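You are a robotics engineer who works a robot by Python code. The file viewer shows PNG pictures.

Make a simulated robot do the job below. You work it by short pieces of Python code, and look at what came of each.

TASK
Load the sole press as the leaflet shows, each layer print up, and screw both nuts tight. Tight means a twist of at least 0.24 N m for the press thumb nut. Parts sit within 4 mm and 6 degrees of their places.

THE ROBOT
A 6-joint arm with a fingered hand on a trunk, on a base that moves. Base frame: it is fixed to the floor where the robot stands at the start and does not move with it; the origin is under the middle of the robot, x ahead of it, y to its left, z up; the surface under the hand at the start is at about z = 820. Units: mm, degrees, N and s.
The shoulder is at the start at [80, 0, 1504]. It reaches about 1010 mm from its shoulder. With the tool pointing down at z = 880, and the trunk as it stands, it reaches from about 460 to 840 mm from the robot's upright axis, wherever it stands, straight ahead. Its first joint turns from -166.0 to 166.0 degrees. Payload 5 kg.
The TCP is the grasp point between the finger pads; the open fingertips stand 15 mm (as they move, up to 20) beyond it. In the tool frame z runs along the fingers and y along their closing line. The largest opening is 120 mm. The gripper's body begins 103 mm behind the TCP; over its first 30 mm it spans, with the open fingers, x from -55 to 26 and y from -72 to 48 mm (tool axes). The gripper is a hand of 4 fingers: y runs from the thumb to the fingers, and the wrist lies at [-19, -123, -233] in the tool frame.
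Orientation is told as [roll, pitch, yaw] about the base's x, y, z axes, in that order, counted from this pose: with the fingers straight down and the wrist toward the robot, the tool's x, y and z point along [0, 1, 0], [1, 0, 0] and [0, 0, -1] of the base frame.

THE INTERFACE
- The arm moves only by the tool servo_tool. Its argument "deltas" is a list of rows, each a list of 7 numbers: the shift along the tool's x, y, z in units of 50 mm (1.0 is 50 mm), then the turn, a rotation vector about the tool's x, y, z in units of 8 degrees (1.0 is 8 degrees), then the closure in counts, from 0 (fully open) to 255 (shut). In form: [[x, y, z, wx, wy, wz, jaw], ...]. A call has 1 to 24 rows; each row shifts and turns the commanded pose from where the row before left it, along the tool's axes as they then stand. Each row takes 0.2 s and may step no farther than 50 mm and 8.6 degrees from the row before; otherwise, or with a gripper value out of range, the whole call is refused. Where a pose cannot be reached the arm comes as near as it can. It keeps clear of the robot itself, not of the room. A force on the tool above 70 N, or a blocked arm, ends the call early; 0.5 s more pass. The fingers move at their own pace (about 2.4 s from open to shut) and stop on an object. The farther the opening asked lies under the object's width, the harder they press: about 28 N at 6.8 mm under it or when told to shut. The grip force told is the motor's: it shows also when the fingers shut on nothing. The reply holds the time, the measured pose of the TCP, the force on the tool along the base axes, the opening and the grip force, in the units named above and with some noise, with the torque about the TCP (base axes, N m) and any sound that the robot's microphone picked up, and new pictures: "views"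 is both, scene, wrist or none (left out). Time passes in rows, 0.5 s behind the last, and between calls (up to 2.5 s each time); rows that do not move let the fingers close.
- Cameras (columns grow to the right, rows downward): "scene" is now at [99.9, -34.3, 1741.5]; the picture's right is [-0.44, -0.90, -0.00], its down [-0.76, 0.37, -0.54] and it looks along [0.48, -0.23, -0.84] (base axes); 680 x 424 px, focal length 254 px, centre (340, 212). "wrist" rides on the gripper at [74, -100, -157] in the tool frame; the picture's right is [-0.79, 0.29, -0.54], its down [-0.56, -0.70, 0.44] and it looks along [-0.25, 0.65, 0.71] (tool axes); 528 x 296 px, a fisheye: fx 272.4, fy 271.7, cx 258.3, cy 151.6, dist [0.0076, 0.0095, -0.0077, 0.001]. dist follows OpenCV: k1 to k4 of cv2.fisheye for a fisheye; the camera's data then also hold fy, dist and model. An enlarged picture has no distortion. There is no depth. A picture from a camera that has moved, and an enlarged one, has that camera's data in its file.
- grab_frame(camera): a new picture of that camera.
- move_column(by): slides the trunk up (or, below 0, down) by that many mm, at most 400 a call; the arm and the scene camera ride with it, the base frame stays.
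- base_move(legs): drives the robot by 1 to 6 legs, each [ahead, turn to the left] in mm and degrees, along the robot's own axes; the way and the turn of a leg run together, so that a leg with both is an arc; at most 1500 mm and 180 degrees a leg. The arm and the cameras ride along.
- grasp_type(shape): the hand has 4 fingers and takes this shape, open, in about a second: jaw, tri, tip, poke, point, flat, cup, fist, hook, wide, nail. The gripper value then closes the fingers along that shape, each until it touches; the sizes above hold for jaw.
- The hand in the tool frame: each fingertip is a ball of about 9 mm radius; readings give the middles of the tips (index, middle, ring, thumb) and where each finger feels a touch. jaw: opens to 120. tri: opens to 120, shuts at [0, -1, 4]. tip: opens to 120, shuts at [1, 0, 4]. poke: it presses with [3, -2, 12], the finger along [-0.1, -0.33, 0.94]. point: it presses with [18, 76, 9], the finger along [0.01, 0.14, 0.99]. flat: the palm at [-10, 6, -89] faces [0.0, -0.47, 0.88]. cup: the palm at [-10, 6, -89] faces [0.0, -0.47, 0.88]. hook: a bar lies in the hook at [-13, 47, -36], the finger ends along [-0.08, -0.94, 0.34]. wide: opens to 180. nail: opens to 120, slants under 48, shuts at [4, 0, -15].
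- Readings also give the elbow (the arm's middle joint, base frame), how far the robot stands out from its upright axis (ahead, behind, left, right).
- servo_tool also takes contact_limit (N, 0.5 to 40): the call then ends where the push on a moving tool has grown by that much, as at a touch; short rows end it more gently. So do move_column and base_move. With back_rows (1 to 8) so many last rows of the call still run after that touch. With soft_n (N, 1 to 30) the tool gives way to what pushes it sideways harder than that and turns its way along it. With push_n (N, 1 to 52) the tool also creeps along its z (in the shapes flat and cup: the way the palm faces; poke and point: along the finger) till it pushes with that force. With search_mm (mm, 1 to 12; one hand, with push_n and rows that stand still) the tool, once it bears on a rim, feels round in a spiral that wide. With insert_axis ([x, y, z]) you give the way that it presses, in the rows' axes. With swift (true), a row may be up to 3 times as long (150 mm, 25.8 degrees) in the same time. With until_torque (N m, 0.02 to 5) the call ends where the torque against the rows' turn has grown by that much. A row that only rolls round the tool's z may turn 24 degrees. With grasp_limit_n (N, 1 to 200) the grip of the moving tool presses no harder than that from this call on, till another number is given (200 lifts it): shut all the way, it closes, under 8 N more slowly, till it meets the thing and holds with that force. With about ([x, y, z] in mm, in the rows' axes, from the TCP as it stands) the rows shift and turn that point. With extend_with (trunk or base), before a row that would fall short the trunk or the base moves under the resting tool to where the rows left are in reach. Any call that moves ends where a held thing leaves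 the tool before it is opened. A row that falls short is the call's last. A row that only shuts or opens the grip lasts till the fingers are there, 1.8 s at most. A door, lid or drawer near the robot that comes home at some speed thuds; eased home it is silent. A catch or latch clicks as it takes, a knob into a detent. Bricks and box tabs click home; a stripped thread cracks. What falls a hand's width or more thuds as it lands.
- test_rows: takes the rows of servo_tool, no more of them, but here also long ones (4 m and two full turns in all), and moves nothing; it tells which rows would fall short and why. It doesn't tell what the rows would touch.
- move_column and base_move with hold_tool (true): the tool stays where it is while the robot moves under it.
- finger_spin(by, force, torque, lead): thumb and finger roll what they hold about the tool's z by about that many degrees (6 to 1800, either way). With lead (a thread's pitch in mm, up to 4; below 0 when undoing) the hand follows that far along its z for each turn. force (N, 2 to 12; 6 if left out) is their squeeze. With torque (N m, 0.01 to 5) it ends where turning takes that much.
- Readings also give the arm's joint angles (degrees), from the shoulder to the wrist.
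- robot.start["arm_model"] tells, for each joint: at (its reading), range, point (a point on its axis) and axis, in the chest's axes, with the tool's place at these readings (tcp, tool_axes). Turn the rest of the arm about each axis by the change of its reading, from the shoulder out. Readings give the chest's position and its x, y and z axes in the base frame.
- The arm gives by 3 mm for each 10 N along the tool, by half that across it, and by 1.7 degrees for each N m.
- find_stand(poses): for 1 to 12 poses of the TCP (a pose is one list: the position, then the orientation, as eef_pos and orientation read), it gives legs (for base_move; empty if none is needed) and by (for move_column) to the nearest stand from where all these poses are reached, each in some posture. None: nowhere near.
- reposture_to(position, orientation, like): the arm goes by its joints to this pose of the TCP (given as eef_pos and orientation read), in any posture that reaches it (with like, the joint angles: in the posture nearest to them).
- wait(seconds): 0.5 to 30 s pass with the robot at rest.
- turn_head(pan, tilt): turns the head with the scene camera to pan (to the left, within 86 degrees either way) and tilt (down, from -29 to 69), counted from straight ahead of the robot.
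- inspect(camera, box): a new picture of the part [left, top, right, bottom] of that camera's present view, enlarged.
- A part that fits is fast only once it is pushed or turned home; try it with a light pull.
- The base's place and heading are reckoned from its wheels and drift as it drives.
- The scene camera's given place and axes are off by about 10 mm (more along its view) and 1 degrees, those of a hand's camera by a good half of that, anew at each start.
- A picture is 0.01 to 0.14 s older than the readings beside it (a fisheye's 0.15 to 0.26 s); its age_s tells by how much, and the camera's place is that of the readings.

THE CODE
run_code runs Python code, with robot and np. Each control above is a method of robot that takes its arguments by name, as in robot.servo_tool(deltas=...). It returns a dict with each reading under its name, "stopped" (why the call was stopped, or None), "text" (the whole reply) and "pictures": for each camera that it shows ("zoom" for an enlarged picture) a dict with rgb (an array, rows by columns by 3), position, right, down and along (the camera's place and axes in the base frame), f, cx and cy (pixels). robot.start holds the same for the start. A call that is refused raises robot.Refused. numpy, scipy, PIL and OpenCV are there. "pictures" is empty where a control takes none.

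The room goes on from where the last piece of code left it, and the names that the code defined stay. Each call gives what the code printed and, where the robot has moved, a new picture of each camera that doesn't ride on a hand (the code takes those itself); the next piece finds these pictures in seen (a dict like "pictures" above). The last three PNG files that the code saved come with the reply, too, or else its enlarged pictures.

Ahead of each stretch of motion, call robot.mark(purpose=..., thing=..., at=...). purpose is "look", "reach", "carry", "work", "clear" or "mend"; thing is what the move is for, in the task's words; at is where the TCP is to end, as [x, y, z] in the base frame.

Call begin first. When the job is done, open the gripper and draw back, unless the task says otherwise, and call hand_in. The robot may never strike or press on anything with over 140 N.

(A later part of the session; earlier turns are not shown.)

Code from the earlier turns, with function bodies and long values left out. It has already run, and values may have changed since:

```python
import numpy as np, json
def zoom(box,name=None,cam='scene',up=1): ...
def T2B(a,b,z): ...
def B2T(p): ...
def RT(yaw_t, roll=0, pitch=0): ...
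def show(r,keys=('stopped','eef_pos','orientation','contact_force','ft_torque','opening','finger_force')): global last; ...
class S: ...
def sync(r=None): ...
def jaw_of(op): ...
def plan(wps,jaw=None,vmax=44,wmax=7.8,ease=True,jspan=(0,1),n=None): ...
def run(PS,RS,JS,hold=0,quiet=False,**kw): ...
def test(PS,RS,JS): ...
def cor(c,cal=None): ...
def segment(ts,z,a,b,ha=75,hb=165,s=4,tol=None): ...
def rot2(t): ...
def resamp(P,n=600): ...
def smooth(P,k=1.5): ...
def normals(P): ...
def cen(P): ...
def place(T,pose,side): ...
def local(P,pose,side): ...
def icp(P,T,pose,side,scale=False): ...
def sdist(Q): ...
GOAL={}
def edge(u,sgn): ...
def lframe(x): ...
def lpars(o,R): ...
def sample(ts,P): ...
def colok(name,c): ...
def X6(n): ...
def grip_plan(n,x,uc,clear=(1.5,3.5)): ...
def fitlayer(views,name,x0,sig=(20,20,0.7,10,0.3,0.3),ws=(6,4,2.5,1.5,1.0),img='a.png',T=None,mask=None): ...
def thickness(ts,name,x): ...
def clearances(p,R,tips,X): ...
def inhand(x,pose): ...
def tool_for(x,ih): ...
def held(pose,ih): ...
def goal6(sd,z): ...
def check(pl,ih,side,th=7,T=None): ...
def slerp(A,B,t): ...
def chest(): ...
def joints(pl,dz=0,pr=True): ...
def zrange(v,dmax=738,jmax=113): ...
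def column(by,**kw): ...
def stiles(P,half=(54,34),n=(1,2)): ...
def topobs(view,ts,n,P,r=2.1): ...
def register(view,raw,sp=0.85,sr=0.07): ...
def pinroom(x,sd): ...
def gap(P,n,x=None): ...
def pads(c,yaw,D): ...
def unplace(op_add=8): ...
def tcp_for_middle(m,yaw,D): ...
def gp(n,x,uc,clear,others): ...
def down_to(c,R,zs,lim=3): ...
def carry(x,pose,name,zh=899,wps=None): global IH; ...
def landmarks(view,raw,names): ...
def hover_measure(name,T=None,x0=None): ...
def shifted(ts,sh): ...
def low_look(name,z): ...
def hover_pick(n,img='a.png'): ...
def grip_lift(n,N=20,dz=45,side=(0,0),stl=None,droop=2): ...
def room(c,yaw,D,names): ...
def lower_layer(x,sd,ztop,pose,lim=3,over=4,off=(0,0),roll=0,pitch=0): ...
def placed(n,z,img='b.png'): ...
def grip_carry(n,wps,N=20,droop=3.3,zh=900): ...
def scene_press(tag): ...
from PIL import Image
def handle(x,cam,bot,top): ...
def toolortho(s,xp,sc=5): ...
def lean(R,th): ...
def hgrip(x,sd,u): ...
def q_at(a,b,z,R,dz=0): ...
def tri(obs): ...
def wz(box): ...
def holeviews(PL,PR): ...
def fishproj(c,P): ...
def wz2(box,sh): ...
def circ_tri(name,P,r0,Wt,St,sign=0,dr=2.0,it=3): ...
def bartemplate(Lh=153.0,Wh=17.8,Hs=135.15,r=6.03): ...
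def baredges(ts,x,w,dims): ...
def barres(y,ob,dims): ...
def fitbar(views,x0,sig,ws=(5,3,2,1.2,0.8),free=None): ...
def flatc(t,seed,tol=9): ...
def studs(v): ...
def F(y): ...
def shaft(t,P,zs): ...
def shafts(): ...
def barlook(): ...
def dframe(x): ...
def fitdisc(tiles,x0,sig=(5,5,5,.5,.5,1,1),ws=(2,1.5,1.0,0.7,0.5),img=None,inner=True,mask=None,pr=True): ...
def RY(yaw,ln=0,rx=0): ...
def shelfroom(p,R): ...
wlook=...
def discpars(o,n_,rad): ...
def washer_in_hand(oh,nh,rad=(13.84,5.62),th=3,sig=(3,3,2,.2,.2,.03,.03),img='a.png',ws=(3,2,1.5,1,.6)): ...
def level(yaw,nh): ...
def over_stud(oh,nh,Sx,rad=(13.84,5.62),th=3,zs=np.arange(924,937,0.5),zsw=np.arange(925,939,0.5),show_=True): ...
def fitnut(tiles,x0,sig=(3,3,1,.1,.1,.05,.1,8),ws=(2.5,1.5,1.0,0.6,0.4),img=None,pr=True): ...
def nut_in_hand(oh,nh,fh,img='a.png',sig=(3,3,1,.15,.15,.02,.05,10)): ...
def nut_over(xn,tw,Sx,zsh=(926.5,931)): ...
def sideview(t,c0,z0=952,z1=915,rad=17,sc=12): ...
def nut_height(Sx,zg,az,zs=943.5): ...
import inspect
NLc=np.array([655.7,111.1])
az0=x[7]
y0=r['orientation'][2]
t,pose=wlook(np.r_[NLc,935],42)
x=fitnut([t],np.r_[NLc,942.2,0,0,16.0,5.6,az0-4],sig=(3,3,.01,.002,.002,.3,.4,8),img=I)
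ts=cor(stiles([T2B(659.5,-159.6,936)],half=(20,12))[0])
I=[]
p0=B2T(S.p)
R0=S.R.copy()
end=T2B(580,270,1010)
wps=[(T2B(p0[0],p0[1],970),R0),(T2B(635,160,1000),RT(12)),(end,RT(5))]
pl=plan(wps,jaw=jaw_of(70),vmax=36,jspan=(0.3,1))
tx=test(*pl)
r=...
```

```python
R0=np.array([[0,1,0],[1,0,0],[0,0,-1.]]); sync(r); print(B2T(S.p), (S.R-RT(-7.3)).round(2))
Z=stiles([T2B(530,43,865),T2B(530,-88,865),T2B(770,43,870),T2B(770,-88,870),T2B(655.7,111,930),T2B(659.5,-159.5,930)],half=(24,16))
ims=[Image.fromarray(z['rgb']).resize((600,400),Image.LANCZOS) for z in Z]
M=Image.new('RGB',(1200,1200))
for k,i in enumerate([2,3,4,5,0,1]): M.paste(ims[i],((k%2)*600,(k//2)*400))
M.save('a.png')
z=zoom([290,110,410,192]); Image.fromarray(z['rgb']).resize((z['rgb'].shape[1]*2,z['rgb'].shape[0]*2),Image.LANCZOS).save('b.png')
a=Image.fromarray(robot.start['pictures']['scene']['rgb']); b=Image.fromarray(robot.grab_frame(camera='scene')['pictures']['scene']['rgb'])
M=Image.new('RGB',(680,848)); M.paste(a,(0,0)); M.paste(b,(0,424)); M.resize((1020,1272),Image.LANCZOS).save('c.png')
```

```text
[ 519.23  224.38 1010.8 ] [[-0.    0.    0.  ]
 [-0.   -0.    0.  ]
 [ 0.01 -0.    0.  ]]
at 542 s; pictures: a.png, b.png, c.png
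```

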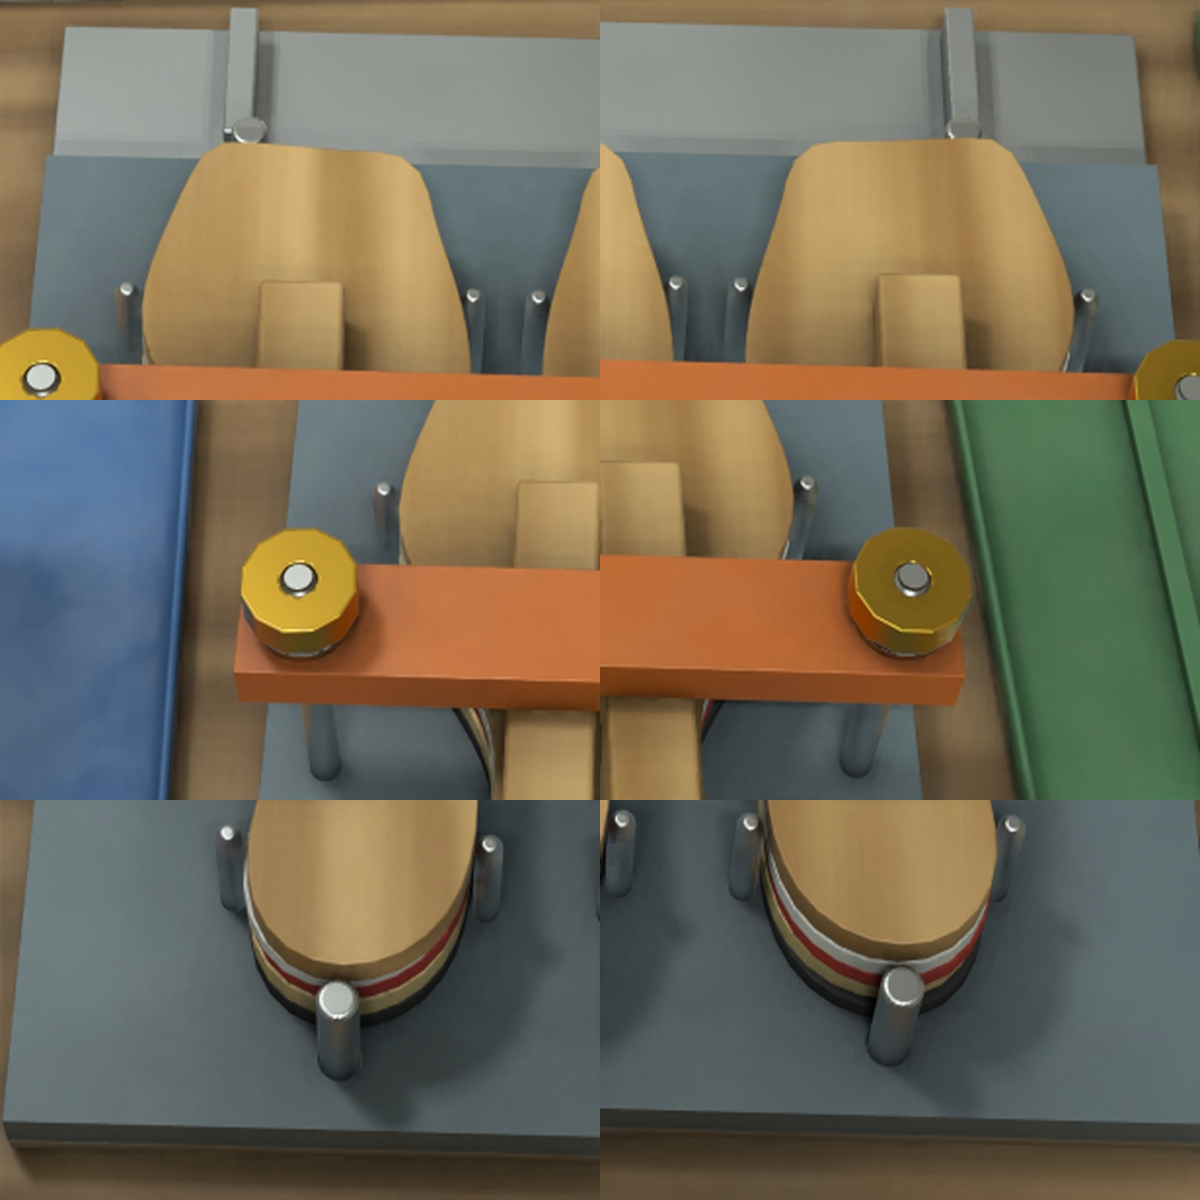

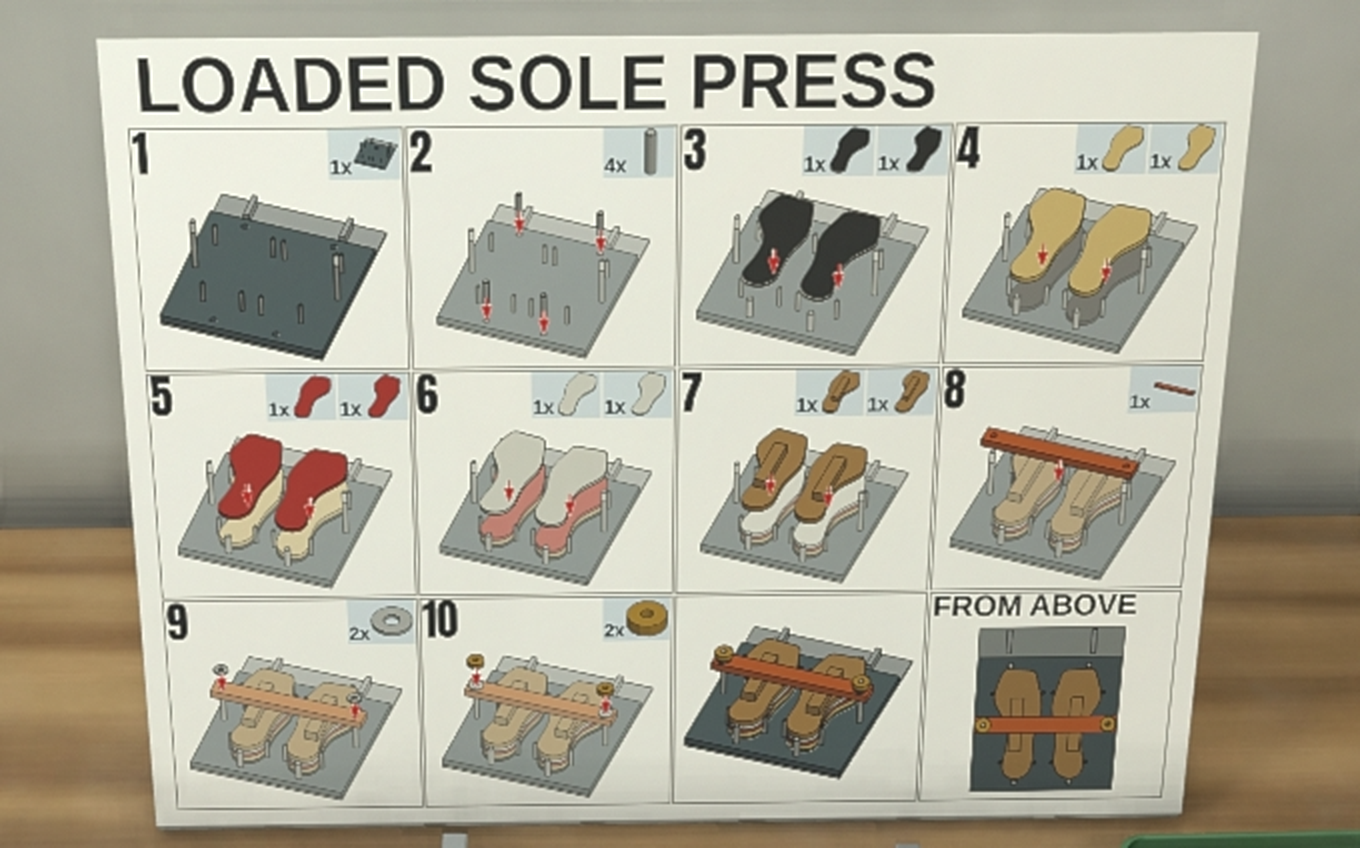

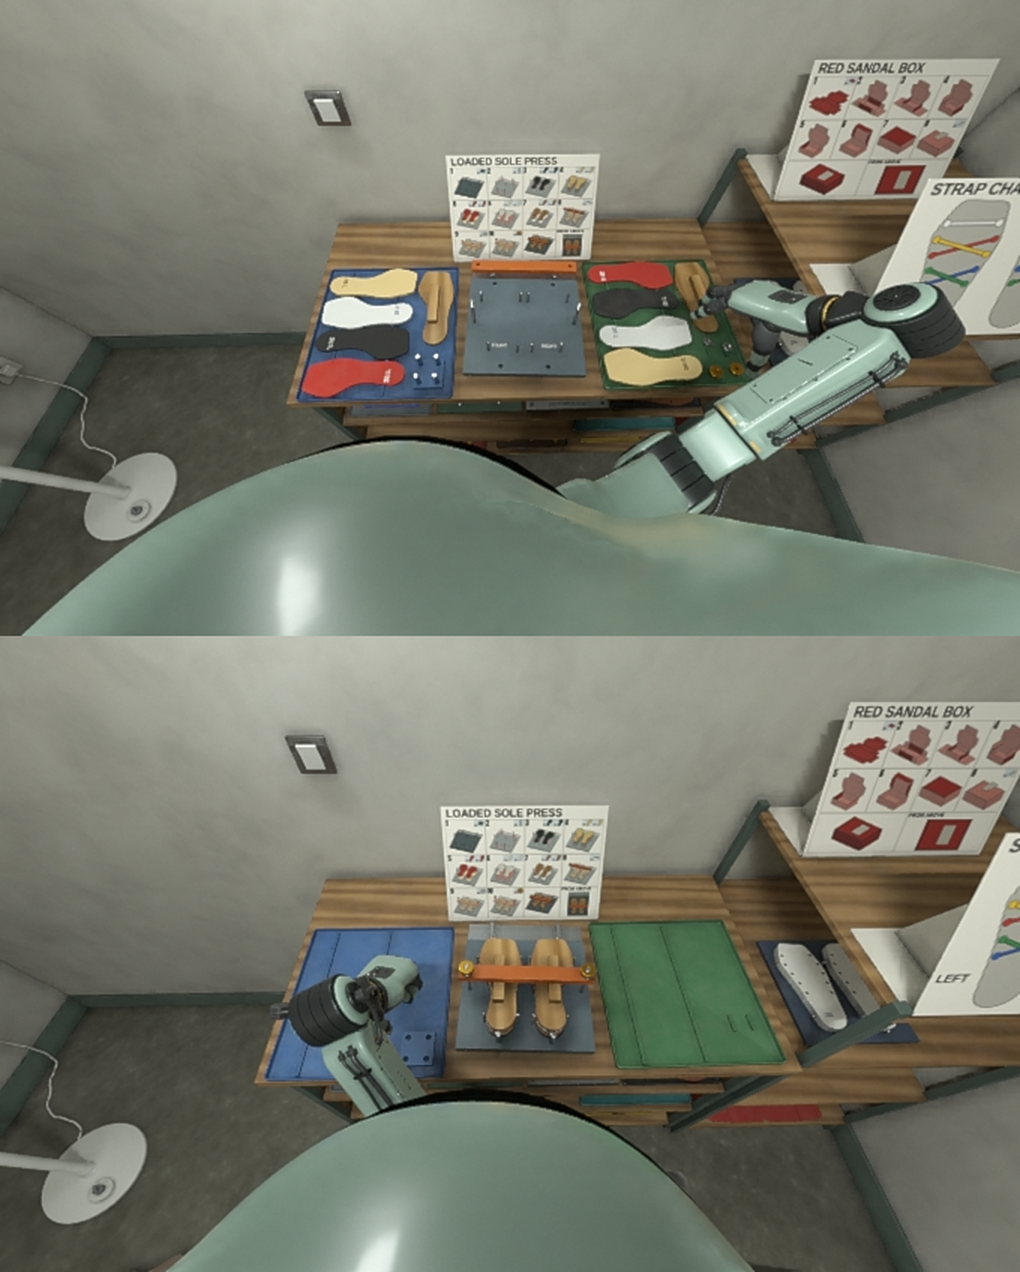

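```python
print(GOAL); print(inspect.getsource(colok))
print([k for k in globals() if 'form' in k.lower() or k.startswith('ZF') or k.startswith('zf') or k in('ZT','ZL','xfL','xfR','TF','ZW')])
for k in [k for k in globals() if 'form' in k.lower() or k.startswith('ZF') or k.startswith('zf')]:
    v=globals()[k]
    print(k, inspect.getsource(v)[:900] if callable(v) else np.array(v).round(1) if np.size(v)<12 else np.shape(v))
```

```text
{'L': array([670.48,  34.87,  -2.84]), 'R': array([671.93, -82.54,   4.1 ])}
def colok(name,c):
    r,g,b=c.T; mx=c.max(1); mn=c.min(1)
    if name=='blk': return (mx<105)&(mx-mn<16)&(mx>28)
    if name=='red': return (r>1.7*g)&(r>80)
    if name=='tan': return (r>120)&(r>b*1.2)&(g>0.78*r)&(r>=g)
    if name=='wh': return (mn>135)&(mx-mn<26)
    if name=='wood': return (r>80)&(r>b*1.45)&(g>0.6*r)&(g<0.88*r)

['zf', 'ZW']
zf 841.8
at 542 s; pictures: none, as the robot has not moved
```

```python
ss=[cor(t) for t in stiles([T2B(590,-20,880),T2B(760,-20,880)])]
for n,im in(('woodL','a.png'),('woodR','b.png')):
    for z in(878,884,890):
        def mask(vi,T): return np.ones(len(T),bool)
        xb=fitlayer([ss],n,goal6(n[-1],z),sig=(5,5,6,3,.1,.1),ws=(4,2.5,1.5,1.0),img=im); print(n,z,'->',xb[2].round(1),'off goal',xb[[0,1,3]]-GOAL[n[-1]])
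```

```text
woodL fit [669.36  33.79 886.93  -2.47  -0.     0.11] +- [0.38 0.05 0.64 0.04 0.1  0.09] n [236] med 0.11
woodL 878 -> 886.9 off goal [-1.12 -1.08  0.37]
woodL fit [669.31  33.79 887.03  -2.47  -0.     0.12] +- [0.38 0.05 0.64 0.04 0.1  0.09] n [236] med 0.11
woodL 884 -> 887.0 off goal [-1.18 -1.08  0.37]
woodL fit [669.25  33.79 887.11  -2.47  -0.01   0.12] +- [0.38 0.05 0.64 0.04 0.1  0.09] n [236] med 0.11
woodL 890 -> 887.1 off goal [-1.23 -1.09  0.37]
woodR fit [672.41 -81.99 886.87   4.19  -0.03   0.13] +- [0.39 0.08 0.64 0.04 0.1  0.08] n [227] med 0.1
woodR 878 -> 886.9 off goal [0.48 0.55 0.09]
woodR fit [672.39 -81.99 886.93   4.19  -0.03   0.14] +- [0.39 0.08 0.64 0.04 0.1  0.08] n [227] med 0.1
woodR 884 -> 886.9 off goal [0.46 0.56 0.09]
woodR fit [672.31 -81.97 887.05   4.19  -0.03   0.15] +- [0.38 0.08 0.64 0.04 0.1  0.08] n [227] med 0.1
woodR 890 -> 887.1 off goal [0.38 0.57 0.09]
at 542 s; pictures: a.png, b.png
```

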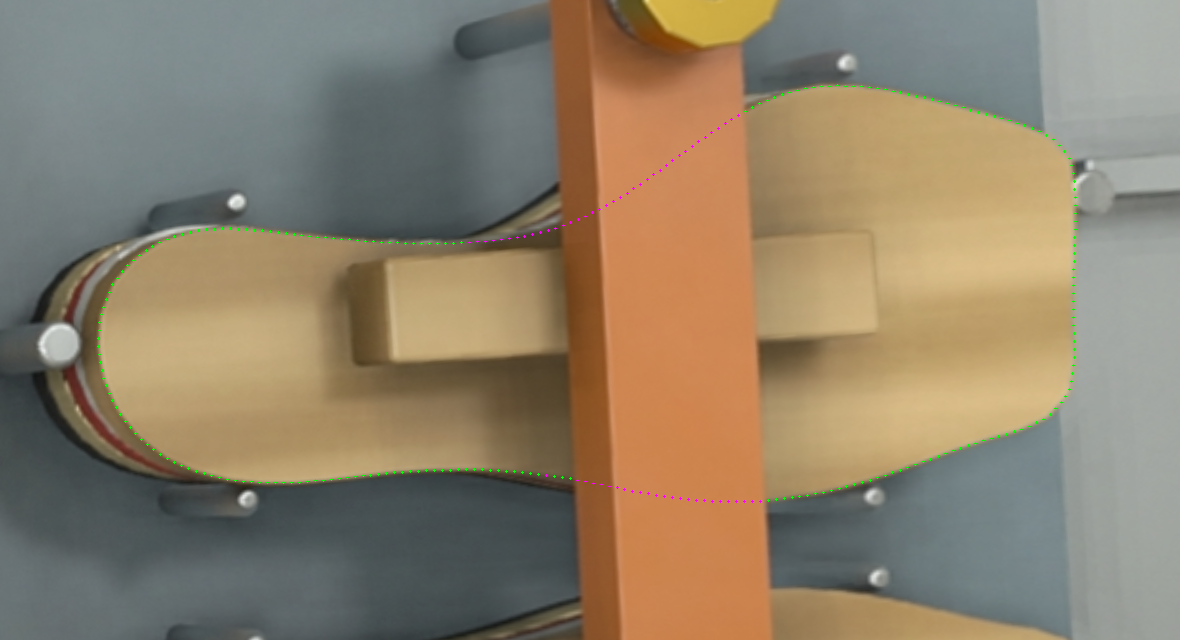

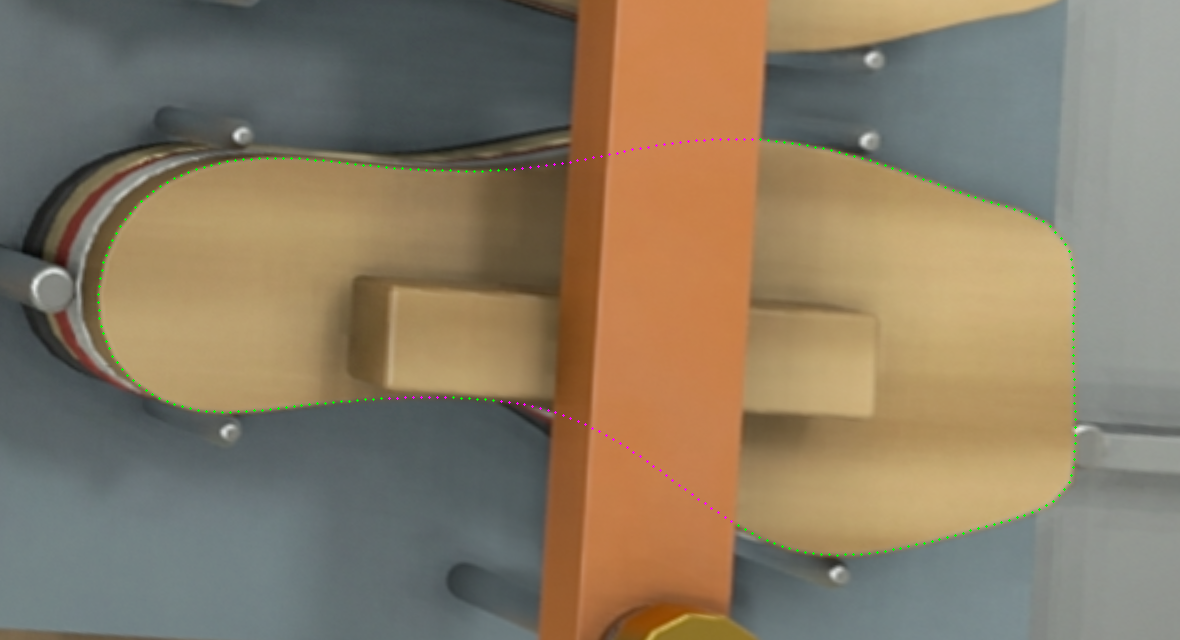

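Request:
hand_in()

```text
Handed in.
```

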